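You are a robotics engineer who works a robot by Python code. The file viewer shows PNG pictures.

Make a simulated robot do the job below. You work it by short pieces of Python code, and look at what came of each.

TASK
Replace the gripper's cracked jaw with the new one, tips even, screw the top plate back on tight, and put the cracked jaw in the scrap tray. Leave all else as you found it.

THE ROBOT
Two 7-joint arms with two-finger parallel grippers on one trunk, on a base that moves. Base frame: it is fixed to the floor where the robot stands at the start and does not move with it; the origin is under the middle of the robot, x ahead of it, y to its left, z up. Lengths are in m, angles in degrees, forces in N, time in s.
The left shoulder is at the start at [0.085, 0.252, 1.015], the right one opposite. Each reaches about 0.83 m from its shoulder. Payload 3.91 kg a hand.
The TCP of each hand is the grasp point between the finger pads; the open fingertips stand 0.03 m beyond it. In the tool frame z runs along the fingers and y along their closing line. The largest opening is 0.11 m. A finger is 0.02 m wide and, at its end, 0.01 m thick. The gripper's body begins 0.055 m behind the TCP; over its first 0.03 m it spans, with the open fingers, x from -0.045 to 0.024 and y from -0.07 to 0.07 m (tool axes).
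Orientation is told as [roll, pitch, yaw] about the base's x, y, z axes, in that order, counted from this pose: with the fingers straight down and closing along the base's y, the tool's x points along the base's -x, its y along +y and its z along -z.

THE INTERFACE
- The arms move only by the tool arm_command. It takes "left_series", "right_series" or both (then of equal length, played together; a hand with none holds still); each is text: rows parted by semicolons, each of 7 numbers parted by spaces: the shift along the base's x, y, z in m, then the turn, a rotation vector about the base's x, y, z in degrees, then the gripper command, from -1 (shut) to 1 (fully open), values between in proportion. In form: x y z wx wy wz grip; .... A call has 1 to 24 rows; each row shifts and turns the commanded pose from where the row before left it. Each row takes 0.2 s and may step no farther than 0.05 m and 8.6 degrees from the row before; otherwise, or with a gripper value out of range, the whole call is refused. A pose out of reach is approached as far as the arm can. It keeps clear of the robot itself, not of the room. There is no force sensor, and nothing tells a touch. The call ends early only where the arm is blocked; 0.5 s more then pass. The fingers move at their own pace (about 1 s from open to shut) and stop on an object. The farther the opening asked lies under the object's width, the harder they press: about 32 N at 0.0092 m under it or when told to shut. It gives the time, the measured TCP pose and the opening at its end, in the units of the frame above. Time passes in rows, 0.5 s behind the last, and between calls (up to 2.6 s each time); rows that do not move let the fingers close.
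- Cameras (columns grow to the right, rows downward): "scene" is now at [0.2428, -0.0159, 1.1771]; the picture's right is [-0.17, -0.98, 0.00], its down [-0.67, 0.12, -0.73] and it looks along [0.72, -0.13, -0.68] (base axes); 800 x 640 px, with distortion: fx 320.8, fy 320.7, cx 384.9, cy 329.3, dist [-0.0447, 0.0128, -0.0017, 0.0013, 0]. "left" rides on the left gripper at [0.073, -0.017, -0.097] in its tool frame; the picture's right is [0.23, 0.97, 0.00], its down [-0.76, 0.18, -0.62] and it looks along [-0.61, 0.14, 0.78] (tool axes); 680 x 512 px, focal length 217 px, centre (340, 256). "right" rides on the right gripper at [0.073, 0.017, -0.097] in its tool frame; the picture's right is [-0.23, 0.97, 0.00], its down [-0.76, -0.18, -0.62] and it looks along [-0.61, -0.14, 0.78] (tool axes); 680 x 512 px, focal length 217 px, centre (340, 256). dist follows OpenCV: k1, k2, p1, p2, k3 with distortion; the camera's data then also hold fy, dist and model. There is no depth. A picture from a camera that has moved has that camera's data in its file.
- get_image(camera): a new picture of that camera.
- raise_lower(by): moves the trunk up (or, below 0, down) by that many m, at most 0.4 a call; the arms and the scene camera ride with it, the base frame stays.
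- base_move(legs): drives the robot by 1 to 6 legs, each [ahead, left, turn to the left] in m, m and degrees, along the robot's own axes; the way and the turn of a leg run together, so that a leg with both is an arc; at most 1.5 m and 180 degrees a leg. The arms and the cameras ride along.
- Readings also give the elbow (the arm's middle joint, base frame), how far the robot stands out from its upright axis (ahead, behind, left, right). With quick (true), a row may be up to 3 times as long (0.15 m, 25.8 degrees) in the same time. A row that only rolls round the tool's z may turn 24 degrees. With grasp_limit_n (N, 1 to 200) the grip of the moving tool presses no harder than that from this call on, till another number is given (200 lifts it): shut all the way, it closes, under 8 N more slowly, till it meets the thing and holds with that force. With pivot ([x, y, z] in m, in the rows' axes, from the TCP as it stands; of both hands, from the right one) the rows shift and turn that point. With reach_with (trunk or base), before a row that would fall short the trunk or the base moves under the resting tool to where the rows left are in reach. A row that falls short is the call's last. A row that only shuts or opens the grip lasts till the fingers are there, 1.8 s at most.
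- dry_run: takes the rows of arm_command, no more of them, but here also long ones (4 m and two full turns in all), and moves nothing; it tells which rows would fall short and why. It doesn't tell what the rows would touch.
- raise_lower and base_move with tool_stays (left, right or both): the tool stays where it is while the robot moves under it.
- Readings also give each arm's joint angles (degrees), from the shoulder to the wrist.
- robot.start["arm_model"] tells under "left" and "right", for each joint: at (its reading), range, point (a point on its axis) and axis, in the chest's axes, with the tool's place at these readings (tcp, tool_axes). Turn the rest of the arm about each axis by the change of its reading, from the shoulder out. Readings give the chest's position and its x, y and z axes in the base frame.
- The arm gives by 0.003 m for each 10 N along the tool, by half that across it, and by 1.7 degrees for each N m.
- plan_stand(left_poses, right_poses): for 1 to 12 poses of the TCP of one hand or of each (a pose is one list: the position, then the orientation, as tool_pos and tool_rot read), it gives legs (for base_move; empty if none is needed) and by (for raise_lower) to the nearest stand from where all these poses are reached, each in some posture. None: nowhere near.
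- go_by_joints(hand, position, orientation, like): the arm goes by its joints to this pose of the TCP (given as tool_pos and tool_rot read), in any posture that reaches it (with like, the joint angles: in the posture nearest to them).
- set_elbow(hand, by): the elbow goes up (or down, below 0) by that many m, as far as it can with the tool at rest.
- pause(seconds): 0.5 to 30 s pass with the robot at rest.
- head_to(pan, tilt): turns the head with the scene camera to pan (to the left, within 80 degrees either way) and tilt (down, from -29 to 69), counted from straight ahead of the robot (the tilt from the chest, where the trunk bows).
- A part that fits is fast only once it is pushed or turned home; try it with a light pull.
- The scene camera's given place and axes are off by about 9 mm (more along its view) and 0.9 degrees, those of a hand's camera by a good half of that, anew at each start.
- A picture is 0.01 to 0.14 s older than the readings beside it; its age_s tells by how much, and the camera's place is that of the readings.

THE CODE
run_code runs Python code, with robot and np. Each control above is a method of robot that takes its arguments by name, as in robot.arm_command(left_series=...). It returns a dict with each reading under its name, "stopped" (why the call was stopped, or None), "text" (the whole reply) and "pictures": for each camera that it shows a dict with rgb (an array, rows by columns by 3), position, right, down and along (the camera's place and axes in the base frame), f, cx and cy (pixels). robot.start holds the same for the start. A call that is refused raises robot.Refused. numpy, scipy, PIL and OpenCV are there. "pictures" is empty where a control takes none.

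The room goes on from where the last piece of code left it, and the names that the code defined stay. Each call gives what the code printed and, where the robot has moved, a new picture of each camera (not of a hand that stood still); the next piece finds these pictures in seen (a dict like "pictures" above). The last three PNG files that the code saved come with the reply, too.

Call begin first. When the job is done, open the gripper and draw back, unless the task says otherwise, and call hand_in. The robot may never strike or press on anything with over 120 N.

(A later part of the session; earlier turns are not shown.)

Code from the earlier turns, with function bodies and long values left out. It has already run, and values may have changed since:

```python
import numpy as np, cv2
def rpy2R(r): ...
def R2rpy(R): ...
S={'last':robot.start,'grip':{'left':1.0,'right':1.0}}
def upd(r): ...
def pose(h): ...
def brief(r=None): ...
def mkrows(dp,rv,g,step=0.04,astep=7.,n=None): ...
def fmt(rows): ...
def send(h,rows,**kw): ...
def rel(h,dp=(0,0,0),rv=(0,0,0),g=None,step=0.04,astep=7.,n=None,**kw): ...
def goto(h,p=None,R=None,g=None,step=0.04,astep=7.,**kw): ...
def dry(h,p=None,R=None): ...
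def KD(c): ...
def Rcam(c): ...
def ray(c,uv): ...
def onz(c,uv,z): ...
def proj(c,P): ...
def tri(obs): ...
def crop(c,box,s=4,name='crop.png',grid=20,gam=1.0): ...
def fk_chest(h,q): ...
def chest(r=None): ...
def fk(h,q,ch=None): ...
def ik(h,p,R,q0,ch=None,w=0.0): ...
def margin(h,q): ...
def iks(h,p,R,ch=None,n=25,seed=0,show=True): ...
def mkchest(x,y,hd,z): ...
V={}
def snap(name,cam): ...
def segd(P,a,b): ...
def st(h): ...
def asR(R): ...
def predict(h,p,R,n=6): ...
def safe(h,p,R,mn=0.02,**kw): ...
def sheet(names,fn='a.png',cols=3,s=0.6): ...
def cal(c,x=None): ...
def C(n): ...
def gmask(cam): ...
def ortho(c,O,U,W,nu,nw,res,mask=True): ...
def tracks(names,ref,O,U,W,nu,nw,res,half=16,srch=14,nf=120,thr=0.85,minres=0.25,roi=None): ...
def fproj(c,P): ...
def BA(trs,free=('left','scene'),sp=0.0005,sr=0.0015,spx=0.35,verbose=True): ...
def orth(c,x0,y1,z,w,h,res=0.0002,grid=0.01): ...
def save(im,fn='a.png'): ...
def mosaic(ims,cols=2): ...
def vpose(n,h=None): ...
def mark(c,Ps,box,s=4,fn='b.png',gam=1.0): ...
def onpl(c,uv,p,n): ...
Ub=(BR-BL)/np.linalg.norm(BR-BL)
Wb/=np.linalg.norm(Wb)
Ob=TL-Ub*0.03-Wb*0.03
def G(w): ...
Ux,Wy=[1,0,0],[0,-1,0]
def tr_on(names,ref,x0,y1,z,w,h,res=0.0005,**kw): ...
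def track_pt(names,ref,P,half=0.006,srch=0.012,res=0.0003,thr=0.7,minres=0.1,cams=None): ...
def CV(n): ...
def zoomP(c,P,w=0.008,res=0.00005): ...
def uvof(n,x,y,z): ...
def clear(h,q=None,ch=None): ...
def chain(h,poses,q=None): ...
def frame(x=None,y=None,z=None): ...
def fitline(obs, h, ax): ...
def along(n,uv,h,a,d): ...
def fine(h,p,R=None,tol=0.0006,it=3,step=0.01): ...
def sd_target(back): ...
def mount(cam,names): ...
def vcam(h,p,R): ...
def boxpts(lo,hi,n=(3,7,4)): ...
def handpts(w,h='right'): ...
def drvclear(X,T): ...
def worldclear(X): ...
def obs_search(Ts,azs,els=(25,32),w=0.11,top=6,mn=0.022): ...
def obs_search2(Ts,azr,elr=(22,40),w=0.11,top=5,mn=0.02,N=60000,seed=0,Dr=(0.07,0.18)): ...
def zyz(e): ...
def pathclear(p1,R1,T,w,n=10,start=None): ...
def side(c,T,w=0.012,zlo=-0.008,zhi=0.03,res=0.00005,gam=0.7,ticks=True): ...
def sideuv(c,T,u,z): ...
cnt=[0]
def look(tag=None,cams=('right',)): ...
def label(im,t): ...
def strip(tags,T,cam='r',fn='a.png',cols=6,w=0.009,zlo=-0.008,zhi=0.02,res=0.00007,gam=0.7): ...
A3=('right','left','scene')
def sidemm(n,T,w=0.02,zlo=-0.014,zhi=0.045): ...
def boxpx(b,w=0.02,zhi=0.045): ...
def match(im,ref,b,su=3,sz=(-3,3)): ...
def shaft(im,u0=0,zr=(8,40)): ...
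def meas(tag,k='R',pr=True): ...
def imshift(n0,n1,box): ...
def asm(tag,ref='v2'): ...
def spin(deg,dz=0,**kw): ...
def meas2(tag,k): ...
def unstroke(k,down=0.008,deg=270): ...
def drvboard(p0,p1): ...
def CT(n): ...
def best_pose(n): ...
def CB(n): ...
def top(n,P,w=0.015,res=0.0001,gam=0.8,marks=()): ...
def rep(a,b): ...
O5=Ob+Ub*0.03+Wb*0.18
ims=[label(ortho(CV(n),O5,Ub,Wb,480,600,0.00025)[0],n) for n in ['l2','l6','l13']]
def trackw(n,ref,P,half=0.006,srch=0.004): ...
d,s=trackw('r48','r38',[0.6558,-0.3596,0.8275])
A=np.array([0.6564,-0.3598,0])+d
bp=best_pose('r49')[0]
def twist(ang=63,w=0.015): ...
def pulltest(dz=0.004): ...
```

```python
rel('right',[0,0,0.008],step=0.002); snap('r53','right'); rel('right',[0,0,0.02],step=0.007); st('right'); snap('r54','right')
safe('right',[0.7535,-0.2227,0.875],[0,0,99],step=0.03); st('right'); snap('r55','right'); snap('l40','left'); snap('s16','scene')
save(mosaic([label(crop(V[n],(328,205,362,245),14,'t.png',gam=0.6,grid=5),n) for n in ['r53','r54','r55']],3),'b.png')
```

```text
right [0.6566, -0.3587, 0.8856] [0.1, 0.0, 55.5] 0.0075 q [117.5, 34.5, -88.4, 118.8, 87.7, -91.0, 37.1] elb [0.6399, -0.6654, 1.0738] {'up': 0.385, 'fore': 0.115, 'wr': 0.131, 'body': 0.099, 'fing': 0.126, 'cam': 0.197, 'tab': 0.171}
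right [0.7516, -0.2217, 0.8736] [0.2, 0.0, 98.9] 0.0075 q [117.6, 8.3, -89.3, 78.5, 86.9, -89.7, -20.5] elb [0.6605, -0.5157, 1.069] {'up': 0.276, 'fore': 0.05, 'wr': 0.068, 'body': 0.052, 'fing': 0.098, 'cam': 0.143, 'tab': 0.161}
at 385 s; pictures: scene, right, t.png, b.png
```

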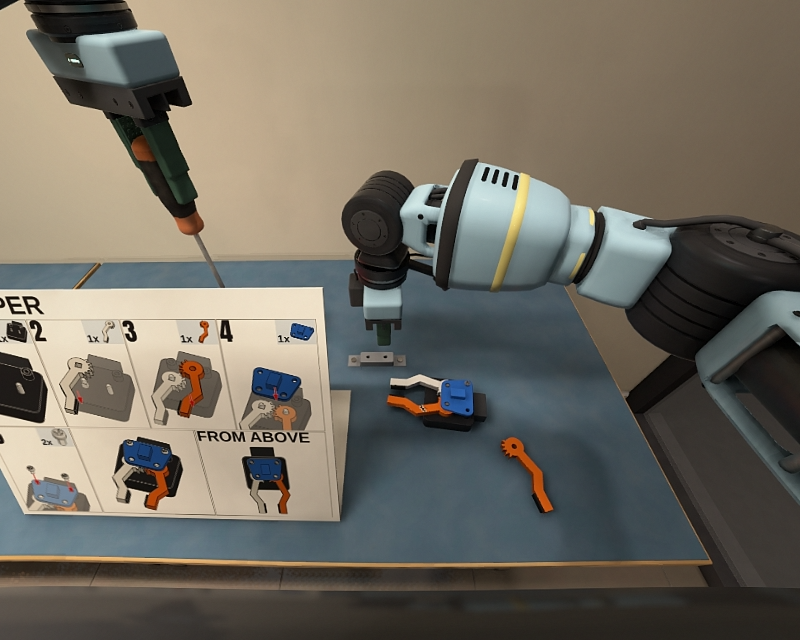

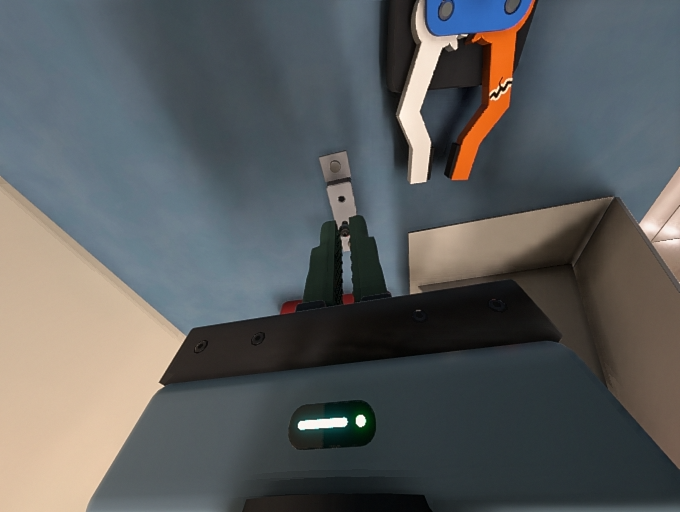

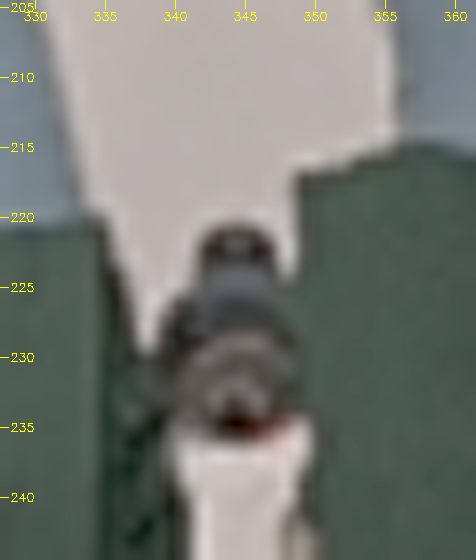

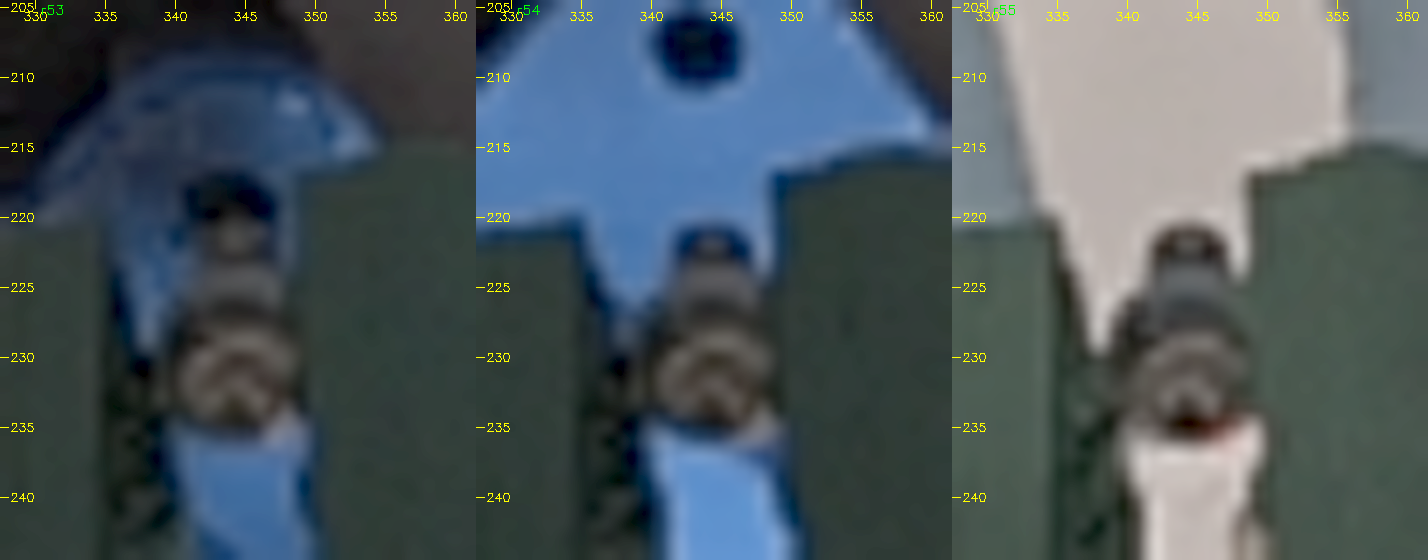

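```python
def intool(uv,z,h='right'):
    c=vcam(h,np.zeros(3),np.eye(3)); return onz(c,uv,z)
def darkblob(n,uv,r=6):
    g=V[n]['rgb'].astype(np.float32).mean(2); x0,y0=int(round(uv[0])),int(round(uv[1])); W=g[y0-r:y0+r+1,x0-r:x0+r+1]
    hi=np.percentile(W,75); lo=W.min(); w=np.clip((hi-W)/(hi-lo)-0.35,0,0.4)
    lab,nl=__import__('scipy.ndimage',fromlist=['x']).label(w>0); j,i=np.unravel_index(cv2.blur(W,(3,3)).argmin(),W.shape); w=w*(lab==lab[j,i])
    yy,xx=np.mgrid[-r:r+1,-r:r+1]; return np.array([x0+(w*xx).sum()/w.sum(),y0+(w*yy).sum()/w.sum()]),(w.sum()/0.4)
print('head',intool((344.4,231.8),0.025),'end front edge',intool((344.3,220.7),0.037))
uv,a=darkblob('r54',(343.5,208)); print(uv,a,intool(uv,best_pose('r54')[0][2]-0.820), intool((343.8,220.5),best_pose('r53')[0][2]-0.820),best_pose('r53')[0],best_pose('r54')[0])
def holepos(n,P,r=6):
    uv0=fproj(CB(n),P)[0]; uv,a=darkblob(n,uv0,r); Q=onz(CB(n),uv,P[2]); p,R=best_pose(n)
    sc=np.linalg.norm(onz(CB(n),uv+[1,0],P[2])-Q)*np.linalg.norm(onz(CB(n),uv+[0,1],P[2])-Q)
    print(n,'uv',uv.round(2),'world',Q.round(4),'tool',((Q-p)@R*1000).round(1),'dia',round(2000*np.sqrt(a*sc/np.pi),1),'tcp',p.round(4)); return Q,p,R,uv
H1=np.array([0.7535,-0.2227,0.792]); H2=np.array([0.7487,-0.1931,0.792])
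holepos('r55',H1)
rel('right',[0.0015,-0.001,-0.025],step=0.01); snap('r56','right'); holepos('r56',H1); st('right')
for n in ['r13','r14','r15','r18','r38','r48']:
    holepos(n,H1,r=7 if n in('r15','r18') else 5)
print(tri([(CB(n),darkblob(n,fproj(CB(n),H1)[0],7 if n in('r15','r18') else 5)[0]) for n in ['r13','r14','r15','r18','r38','r48','r55','r56']]))
```

```text
head [0.00180681 0.00021374 0.025     ] end front edge [0.00364897 0.00076565 0.037     ]
[343.33849151 207.89993626] 29.321852 [-0.00011784 -0.00037203  0.0661171 ] [-0.00042783 -0.00038268  0.04503088] [ 0.65593812 -0.3584638   0.86503088] [ 0.65630178 -0.35870934  0.8861171 ]
r55 uv [341.16 198.5 ] world [ 0.7537 -0.2225  0.792 ] tool [ 1.4 -1.8 82.7] dia 5.6 tcp [ 0.7518 -0.2211  0.8747]
r56 uv [344.22 212.1 ] world [ 0.7546 -0.2232  0.792 ] tool [-0.   0.3 58. ] dia 5.8 tcp [ 0.7548 -0.2232  0.85  ]
right [0.7549, -0.2229, 0.8503] [0.0, 0.0, 98.7] 0.0075 q [115.2, 8.3, -90.3, 77.7, 84.9, -87.8, -20.9] elb [0.6594, -0.5148, 1.0556] {'up': 0.275, 'fore': 0.051, 'wr': 0.071, 'body': 0.066, 'fing': 0.111, 'cam': 0.153, 'tab': 0.135}
r13 uv [390.48 244.64] world [ 0.7549 -0.2236  0.792 ] tool [-63.   37.2  87.8] dia 5.2 tcp [ 0.8008 -0.2811  0.8794]
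r14 uv [382.68 130.21] world [ 0.7542 -0.2238  0.792 ] tool [ 41.9  43.6 107.9] dia 5.6 tcp [ 0.8024 -0.2596  0.9001]
r15 uv [274.8  167.92] world [ 0.7541 -0.2239  0.792 ] tool [ 42.1 -44.3  70.1] dia 5.5 tcp [ 0.8036 -0.2556  0.8641]
r18 uv [272.2  167.11] world [ 0.7537 -0.2237  0.792 ] tool [ 43.  -46.1  70.5] dia 5.5 tcp [ 0.8053 -0.256   0.8644]
r38 uv [484.91 253.31] world [ 0.7531 -0.2233  0.792 ] tool [-97.5 136.5  86.8] dia 5.1 tcp [ 0.6559 -0.3599  0.879 ]
r48 uv [483.53 249.16] world [ 0.7529 -0.2231  0.792 ] tool [-95.4 137.   91.5] dia 5.1 tcp [ 0.6575 -0.3602  0.8833]
(array([ 0.75400568, -0.2232641 ,  0.79177972]), [array([0.8, 0.1]), array([ 0.7, -0.3]), array([-0.3, -0.9]), array([ 0.3, -0.8]), array([-0.2,  0.5]), array([-0.5,  0.7]), array([-0.4, -0.9]), array([ 0.7, -0.2])])
at 386 s; pictures: scene, right
```

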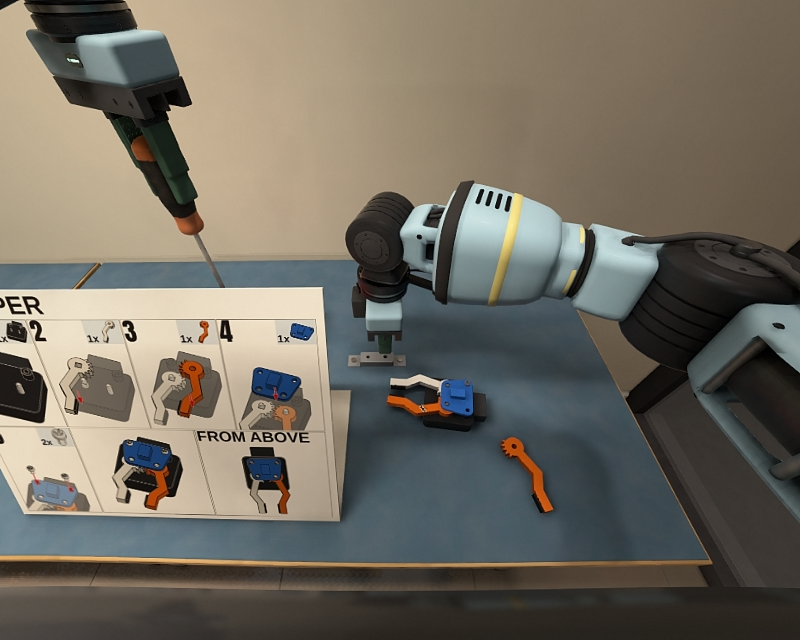

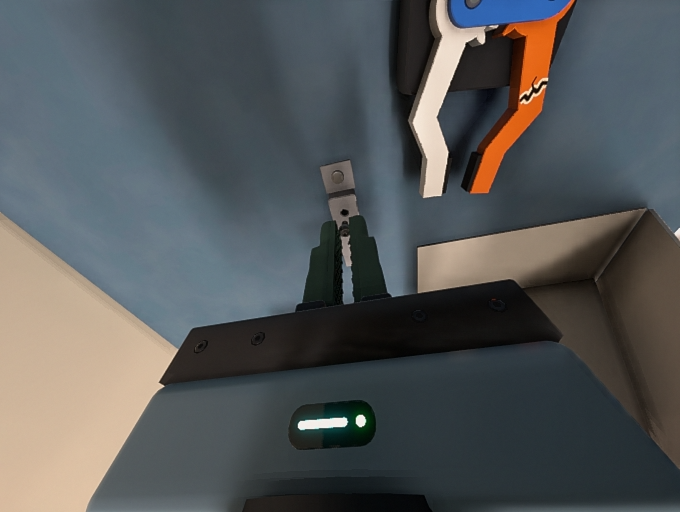

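```python
def trel(h,dx=0,dy=0,dz=0,**kw):
    # dx,dy in mm along the tool axes, dz in mm along world z
    R=pose(h)[1]; d=R[:,0]*dx+R[:,1]*dy; d[2]=dz; return rel(h,d/1000,**kw)
def zoom(ns,box=(330,205,360,240),s=14,fn='b.png',gam=0.6,cols=4): save(mosaic([label(crop(V[n],box,s,'t.png',gam=gam,grid=5),n) for n in ns],min(cols,len(ns))),fn); __import__('os').remove('t.png')
trel('right',-1.2,0,-10,step=0.004); snap('r57','right'); holepos('r57',H1,r=4)
trel('right',0,0,-5,step=0.002); snap('r58','right'); print(best_pose('r58')[0])
zoom(['r56','r57','r58'])
```

```text
r57 uv [344.35 217.87] world [ 0.7534 -0.2231  0.792 ] tool [ 0.1  0.2 48. ] dia 5.0 tcp [ 0.7536 -0.2229  0.84  ]
[ 0.75457689 -0.22255399  0.835613  ]
at 388 s; pictures: scene, right, b.png
```

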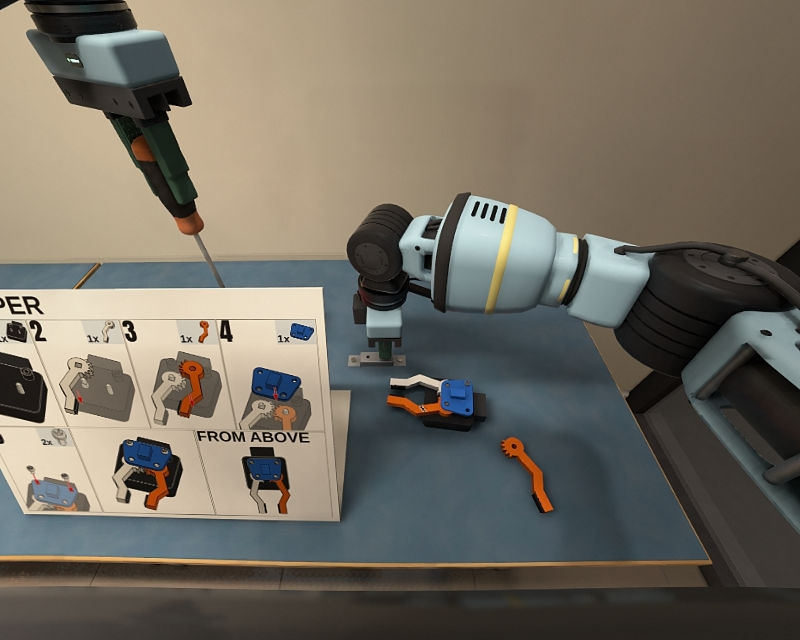

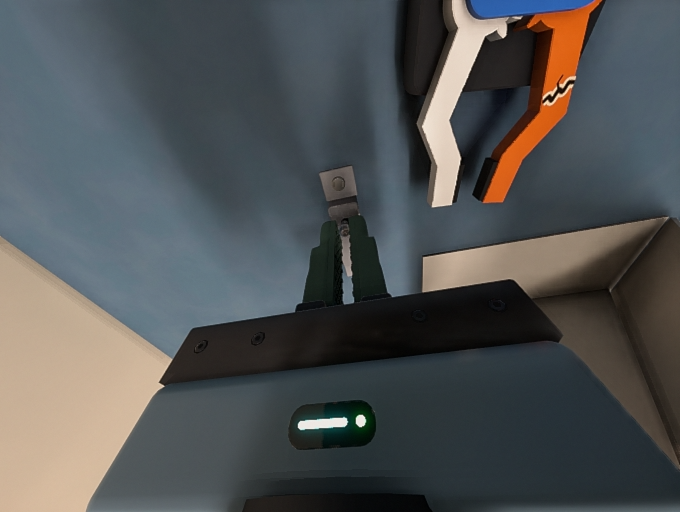

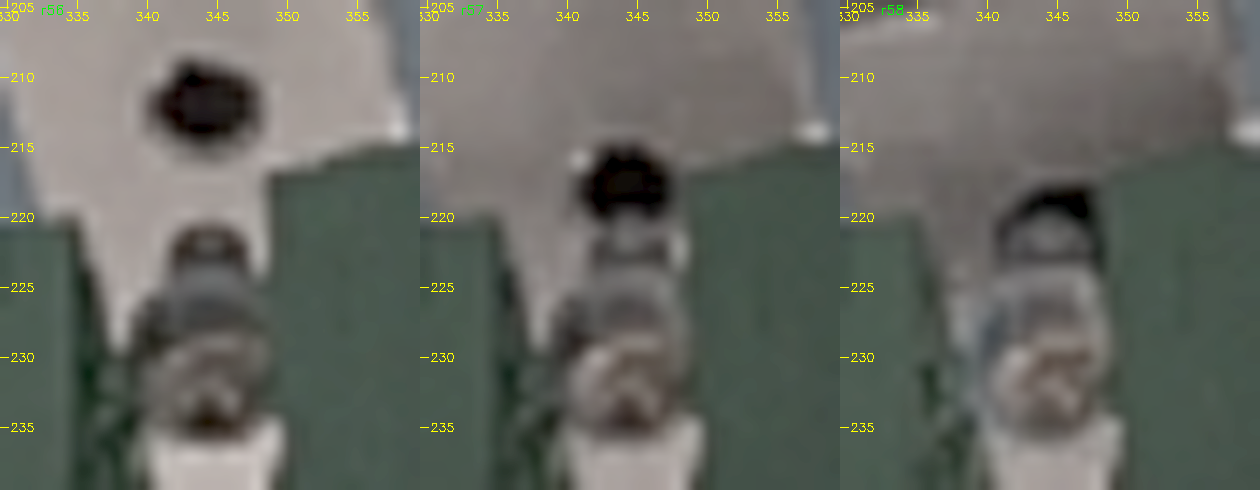

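```python
ns=[]
def rs():
    cnt[0]+=1; n='q%d'%cnt[0]; snap(n,'right'); ns.append(n); print(n,best_pose(n)[0].round(4),V[n]['rd']['right_tool_rot'],V[n]['rd']['right_opening']); return n
trel('right',-1.2,0.2,-3,step=0.002); rs()
trel('right',0,0,-2); rs()
trel('right',0,0,-2); rs()
zoom(ns,box=(325,192,365,240),s=11)
```

```text
q47 [ 0.7547 -0.2232  0.8324] [0.1, 0.1, 98.7] 0.0075
q48 [ 0.7537 -0.2221  0.8301] [0.0, 0.2, 98.8] 0.0075
q49 [ 0.7546 -0.2222  0.8282] [0.0, 0.2, 98.8] 0.0075
at 390 s; pictures: scene, right, b.png
```

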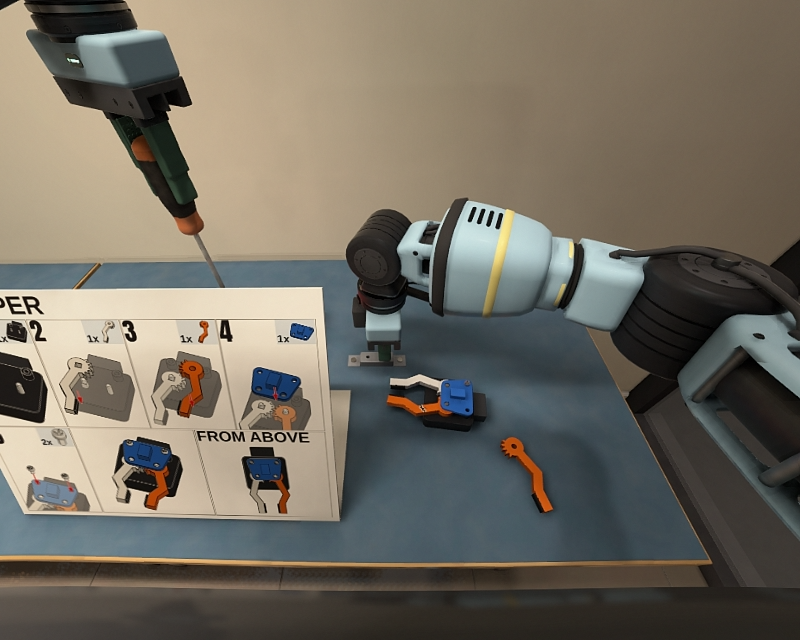

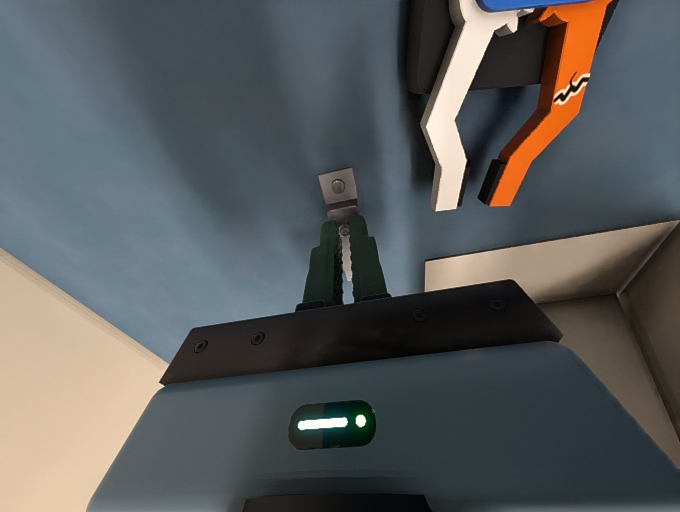

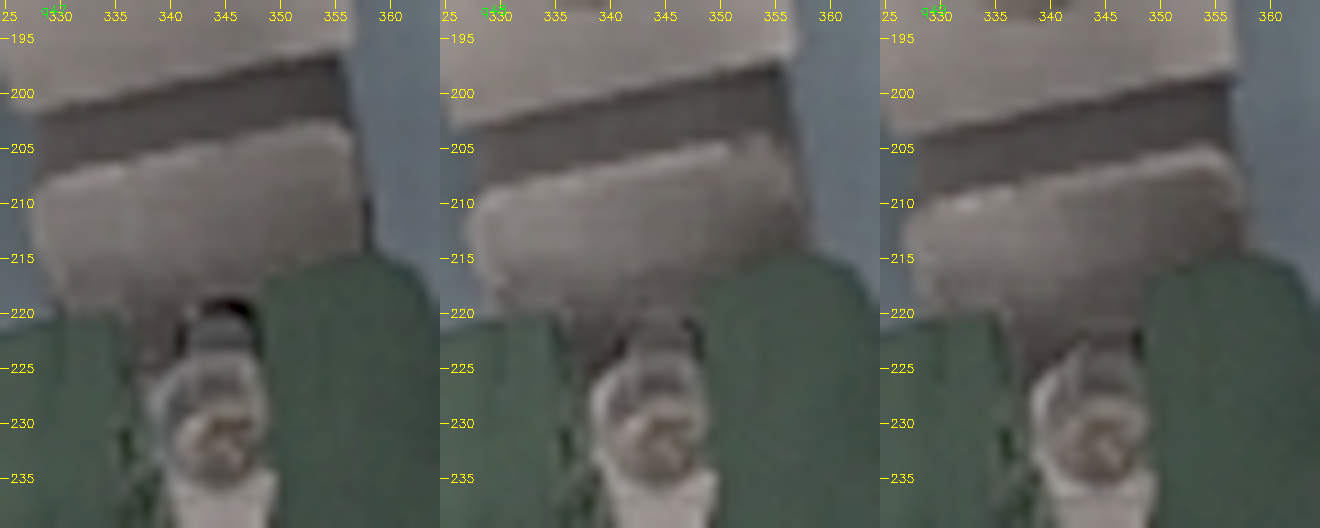

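```python
ns=[]
trel('right',0,0,-2); rs()
trel('right',0,0,-1.5); rs()
zoom(['q49']+ns,box=(325,192,365,240),s=11)
```

```text
q50 [ 0.7539 -0.222   0.8265] [-0.1, 0.2, 98.8] 0.0075
q51 [ 0.754  -0.2226  0.8255] [-0.1, 0.2, 98.8] 0.0075
at 391 s; pictures: scene, right, b.png
```

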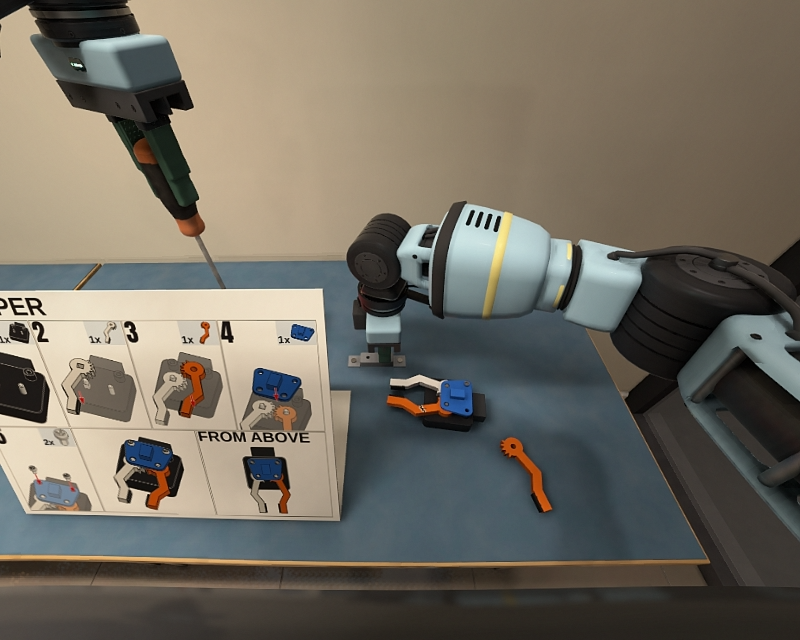

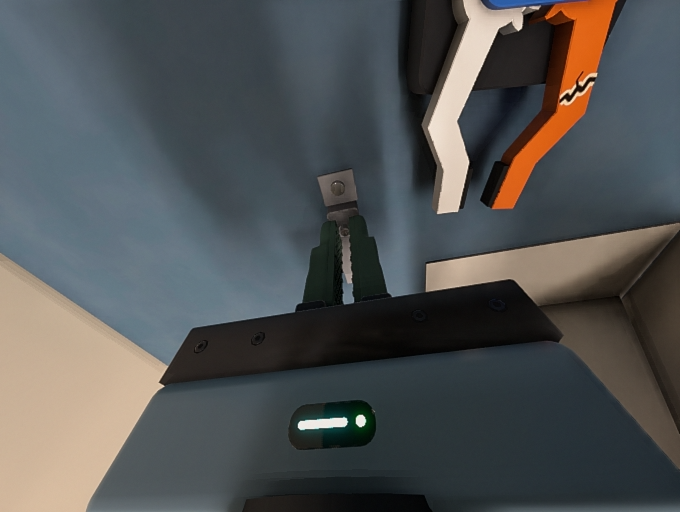

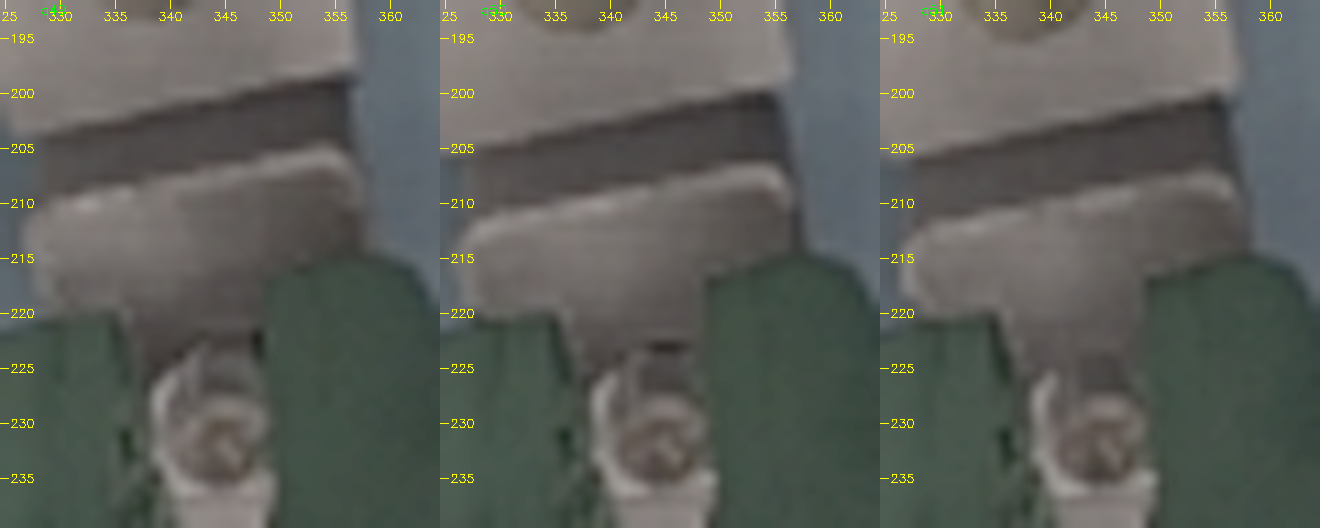

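```python
ns=[]
trel('right',0,0,-0.8); rel('right',g=G(0.018),n=3); rs()
trel('right',0,0,25,step=0.008); rs()
zoom(ns,box=(320,185,370,245),s=10)
```

```text
q52 [ 0.7544 -0.2212  0.8245] [-0.1, 0.2, 98.8] 0.0186
q53 [ 0.7531 -0.2209  0.8487] [-0.1, 0.2, 98.8] 0.0186
at 394 s; pictures: scene, right, b.png
```

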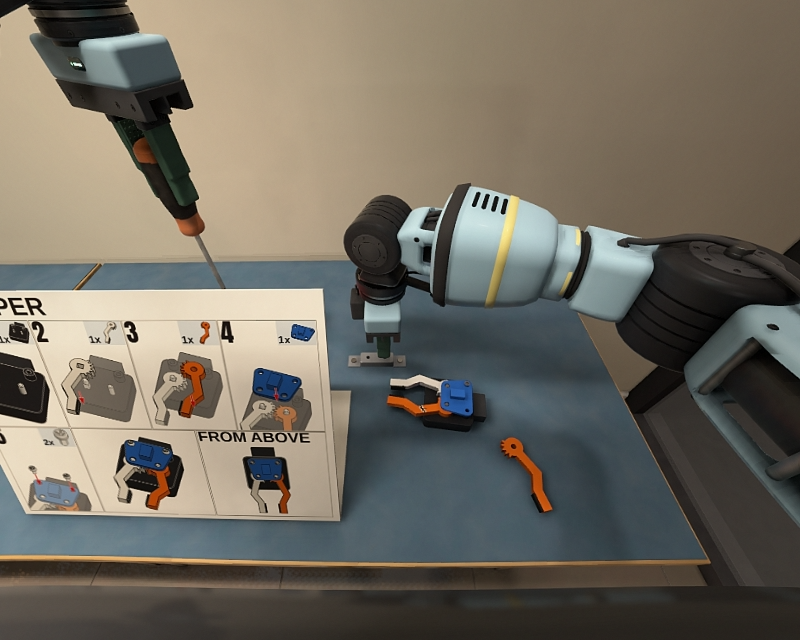

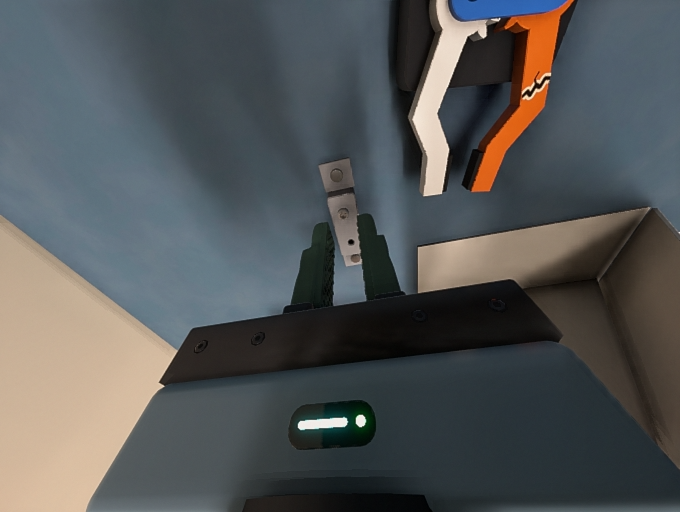

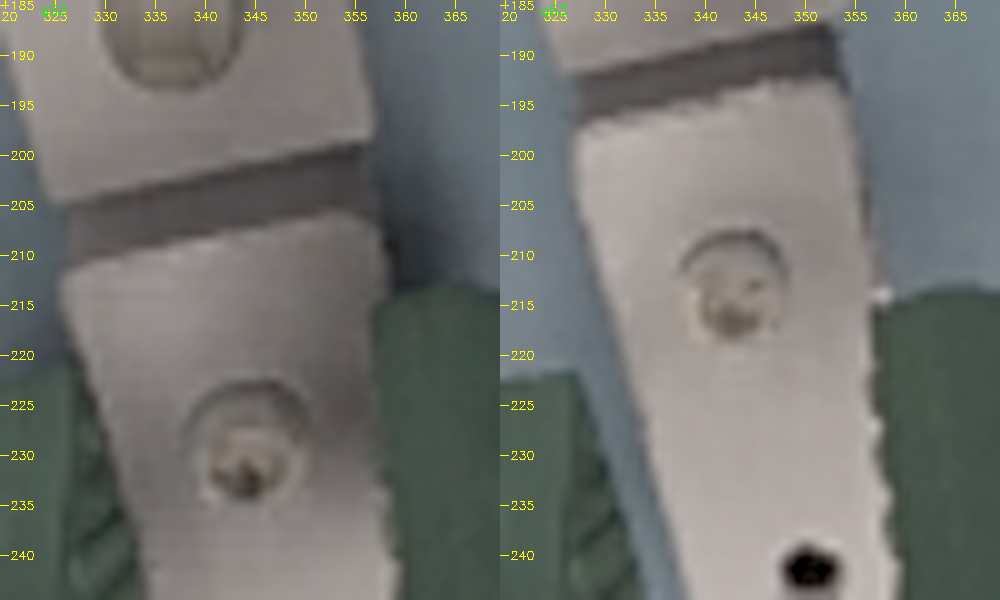

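```python
HOLD1=best_pose('q51')
safe('right',[0.74,-0.25,0.89],[0,0,95]); 
safe('right',[0.68,-0.37,0.885],[0,0,90],g=G(0.06)); snap('r60','right'); st('right')
safe('right',[0.69,-0.37,0.885],[0,0,170]); snap('r61','right'); st('right')
safe('right',[0.68,-0.38,0.885],[0,0,10]); snap('r62','right'); st('right')
save(mosaic([top(n,[0.678,-0.365,0.80],w=0.05,res=0.0002,gam=0.6) for n in ['r60','r61','r62']],3))
save(mosaic([top(n,[0.678,-0.35,0.82],w=0.035,res=0.00015,gam=0.7) for n in ['r60','r61','r62']],3),'b.png')
```

```text
right [0.6786, -0.3717, 0.8837] [-0.1, -0.3, 90.0] 0.0597 q [117.8, 36.4, -89.1, 115.9, 87.5, -90.1, -2.2] elb [0.6365, -0.6768, 1.0737] {'up': 0.388, 'fore': 0.129, 'wr': 0.146, 'body': 0.14, 'fing': 0.175, 'cam': 0.237, 'tab': 0.169}
right [0.6901, -0.3693, 0.8848] [-0.1, 0.1, 169.9] 0.0597 q [118.8, 35.6, -89.8, 113.2, 88.1, -89.6, -84.0] elb [0.6399, -0.6715, 1.0783] {'up': 0.388, 'fore': 0.129, 'wr': 0.146, 'body': 0.114, 'fing': 0.148, 'cam': 0.226, 'tab': 0.171}
right [0.6808, -0.3804, 0.8855] [0.2, -0.2, 10.2] 0.0597 q [116.4, 38.0, -87.1, 116.3, 87.0, -91.5, 76.4] elb [0.6308, -0.686, 1.0693] {'up': 0.391, 'fore': 0.14, 'wr': 0.157, 'body': 0.136, 'fing': 0.145, 'cam': 0.164, 'tab': 0.171}
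at 404 s; pictures: scene, right, a.png, b.png
```

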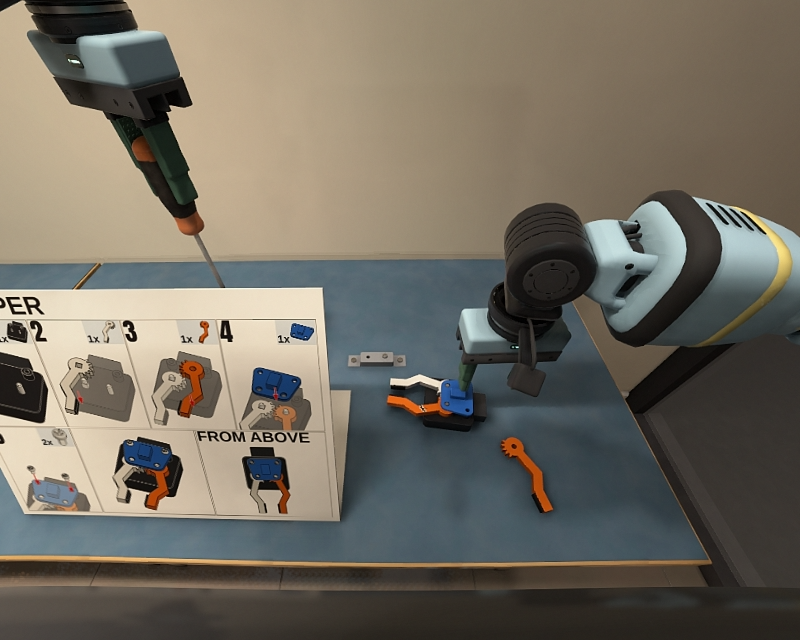

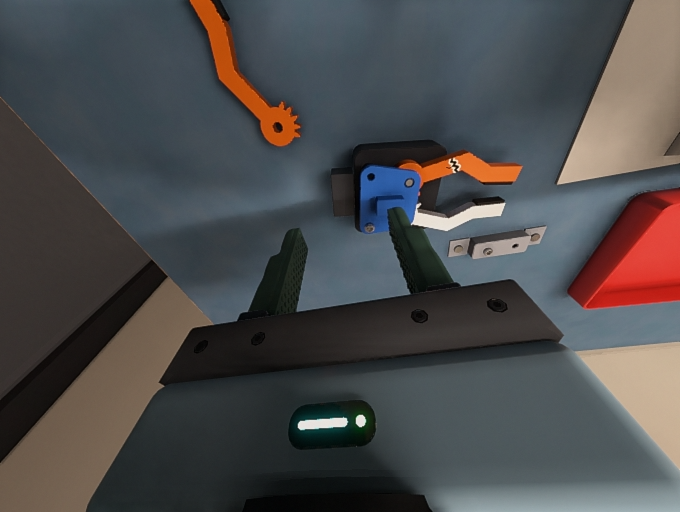

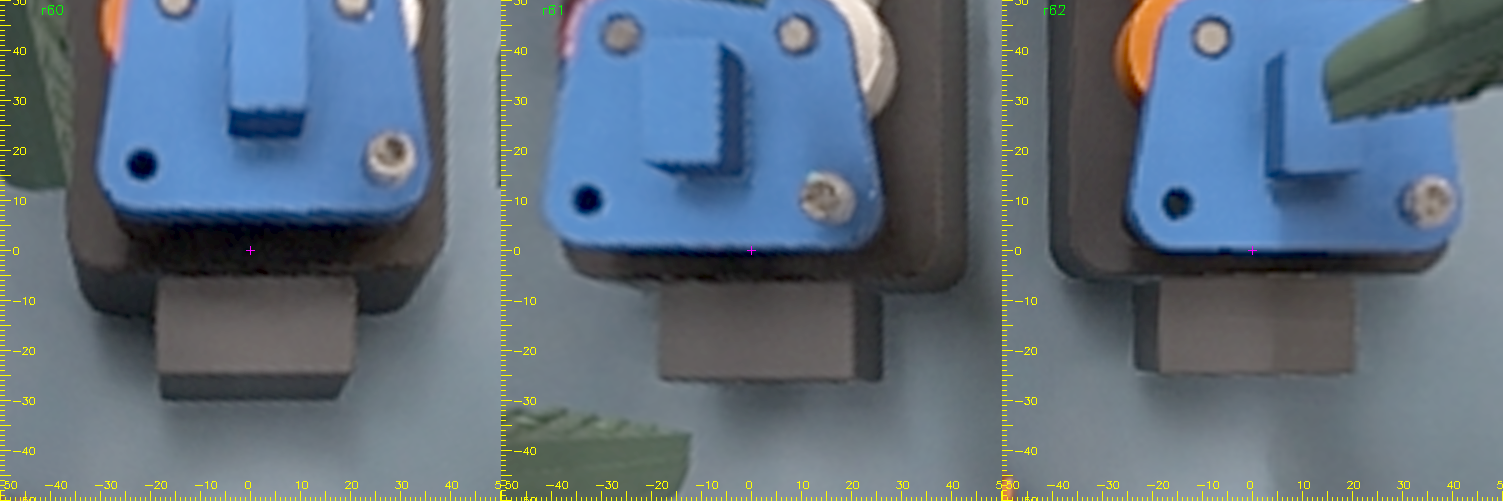

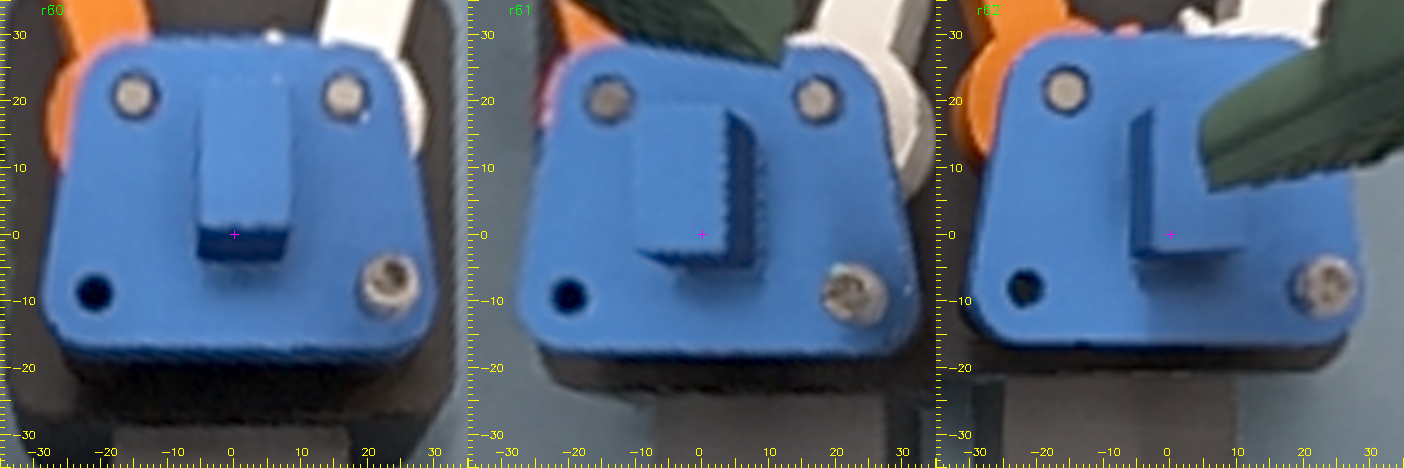

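```python
def holdpose(tabx,taby,hd=90,t=33):
    t=np.radians(t); f=np.array([np.cos(np.radians(hd)),np.sin(np.radians(hd)),0]); z=f*np.cos(t)+[0,0,-np.sin(t)]
    R=frame(x=f*np.sin(t)+[0,0,np.cos(t)],z=z); tip=np.array([tabx,taby,0.7935])-f*0.0085
    return tip-0.031*z,R
HP=holdpose(0.6792,-0.370); print(HP[0],R2rpy(HP[1]))
pre=HP[0]-HP[1][:,2]*0.05
q=chain('right',[(pre+[0,-0.02,0.06],HP[1]),(pre,HP[1]),HP])
print(dry('right',pre+[0,-0.02,0.06],HP[1]))
X=HP[0]+handpts(0.04)@HP[1].T; print(X[:,2].min(),drvclear(X,np.array([0.701,-0.3588,0.823])),drvclear(X,np.array([0.657,-0.3588,0.823])))
print(fproj(vcam('right',*HP),[[0.701,-0.3588,0.823],[0.657,-0.3588,0.823],[0.701,-0.3588,0.845]]))
```

```text
[ 0.6792     -0.40449879  0.81038381] [  0.  57. -90.]
[ 0.6792     -0.46643232  0.89761576] [ 95.  77. -77. 121. 127. -43. 118.] err 0.0 clr 0.152 elb [ 0.47 -0.85  1.05]
[ 0.6792     -0.44643232  0.83761576] [ 90.  72. -81. 118. 124. -37. 114.] err 0.0 clr 0.092 elb [ 0.49 -0.83  1.02]
[ 0.6792     -0.40449879  0.81038381] [ 90.  65. -85. 116. 116. -31. 120.] err 0.0 clr 0.065 elb [ 0.52 -0.81  1.  ]
every row is in reach
0.7851132943205457 0.023521098209777186 0.023545646092958093
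[[367.35258505 171.93917904]
 [297.56672801 188.46093335]
 [364.16611715 142.60741479]]
at 404 s; pictures: scene
```

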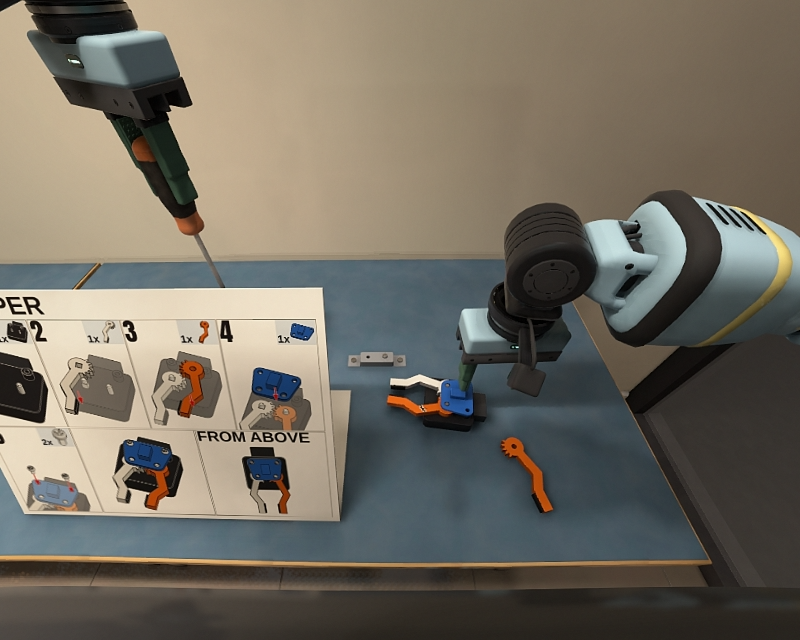

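```python
rel('right',[0,-0.03,0.02])
safe('right',pre+[0,-0.02,0.06],HP[1],g=G(0.058)); st('right')
safe('right',pre,HP[1],step=0.02); st('right'); snap('r63','right')
goto('right',HP[0]-HP[1][:,2]*0.012,HP[1],step=0.01); st('right'); snap('r64','right'); print(best_pose('r64')[0],HP[0]-HP[1][:,2]*0.012)
save(mosaic([top(n,[0.6792,-0.37,0.80],w=0.045,res=0.0002,gam=0.6) for n in ['r63','r64']],2))
```

```text
right [0.6788, -0.4683, 0.897] [-0.6, 57.1, -90.6] 0.0591 q [93.1, 77.1, -75.9, 120.8, 127.4, -43.1, 117.2] elb [0.4671, -0.8468, 1.0497] {'up': 0.399, 'fore': 0.378, 'wr': 0.332, 'body': 0.31, 'fing': 0.25, 'cam': 0.306, 'tab': 0.149}
right [0.6796, -0.446, 0.8382] [0.5, 56.8, -89.6] 0.0621 q [90.7, 71.9, -82.1, 117.8, 123.9, -36.5, 113.7] elb [0.4893, -0.8351, 1.0251] {'up': 0.399, 'fore': 0.358, 'wr': 0.315, 'body': 0.288, 'fing': 0.233, 'cam': 0.288, 'tab': 0.093}
right [0.6769, -0.415, 0.8163] [-0.2, 57.0, -90.2] 0.0586 q [89.8, 66.5, -84.1, 116.7, 118.7, -32.6, 117.8] elb [0.5082, -0.8157, 1.0082] {'up': 0.399, 'fore': 0.328, 'wr': 0.287, 'body': 0.257, 'fing': 0.206, 'cam': 0.26, 'tab': 0.071}
[ 0.67714883 -0.41493952  0.81638546] [ 0.6792     -0.41456283  0.81691948]
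at 411 s; pictures: scene, right, a.png
```

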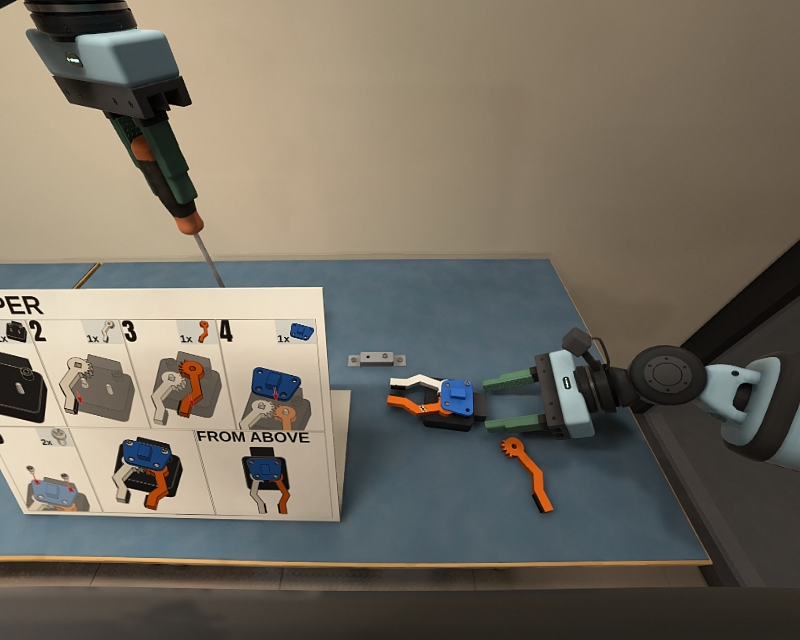

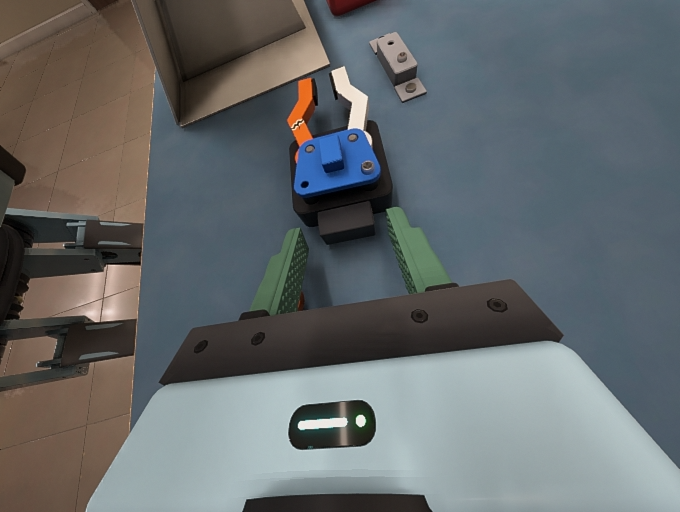

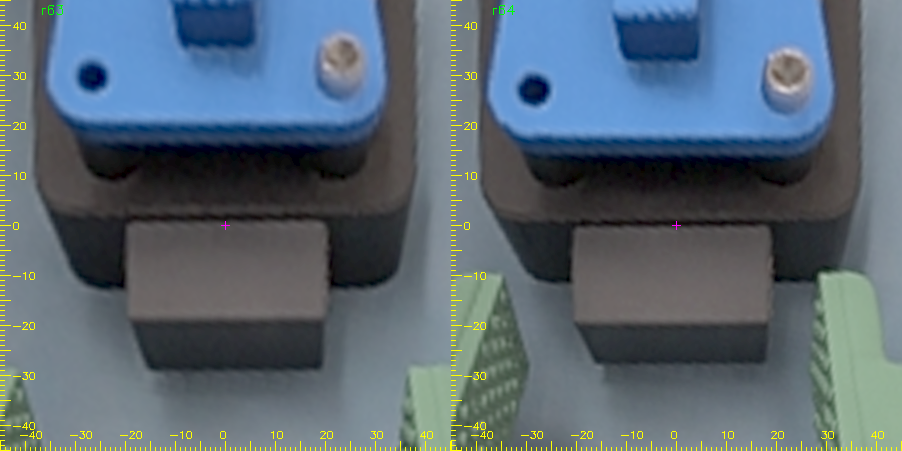

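```python
rel('right',HP[0]+[-0.0008,0,0]-best_pose('r64')[0],step=0.004); snap('r65','right'); print(best_pose('r65')[0])
rel('right',g=-1,n=1,grasp_limit_n=200); rel('right',n=2); st('right'); snap('r66','right')
safe('left',[0.73,-0.25,1.11],[0,0,-20]); safe('left',[0.701,-0.3588,1.06],[0,0,-20]); st('left')
spin(-180); st('left')
goto('left',[0.701,-0.3588,1.012],[0,0,160],step=0.015); st('left'); t=look(cams=A3)
save(mosaic([top(n,[0.6792,-0.35,0.8187],w=0.035,res=0.00015,gam=0.7) for n in ['r66']],1))
SB=np.array([0.7005,-0.3585,0.8232])
save(mosaic([side(C(t+k),SB,zhi=0.04,zlo=-0.012,res=0.0001) for k in 'rsl'],3),'b.png')
```

```text
[ 0.68011095 -0.40394518  0.81038701]
right [0.6799, -0.4036, 0.8102] [-0.3, 57.0, -90.1] 0.0397 q [89.7, 64.6, -84.6, 115.8, 117.1, -31.7, 119.1] elb [0.5179, -0.8111, 1.0031] {'up': 0.399, 'fore': 0.319, 'wr': 0.279, 'body': 0.249, 'fing': 0.199, 'cam': 0.253, 'tab': 0.065}
left [0.6987, -0.3603, 1.0616] [-0.2, -0.1, -19.5] 0.0289 q [149.0, -9.1, -99.1, 67.8, 121.3, -88.6, 46.4] elb [0.5492, -0.0873, 1.2403] {'up': 0.148, 'fore': 0.137, 'wr': 0.179, 'body': 0.137, 'fing': 0.133, 'cam': 0.18, 'tab': 0.347}
left [0.7004, -0.3586, 1.0599] [-0.1, -0.2, 160.1] 0.0289 q [138.2, -9.1, -83.5, 67.2, 105.0, -100.1, -129.6] elb [0.5731, -0.0874, 1.1895] {'up': 0.094, 'fore': 0.089, 'wr': 0.18, 'body': 0.129, 'fing': 0.133, 'cam': 0.232, 'tab': 0.337}
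left [0.6998, -0.3593, 1.0132] [-0.1, -0.2, 160.4] 0.0289 q [133.4, -8.3, -85.7, 71.1, 101.4, -96.5, -127.5] elb [0.5791, -0.0781, 1.1646] {'up': 0.066, 'fore': 0.061, 'wr': 0.158, 'body': 0.111, 'fing': 0.134, 'cam': 0.215, 'tab': 0.3}
at 423 s; pictures: scene, right, left, a.png, b.png
```

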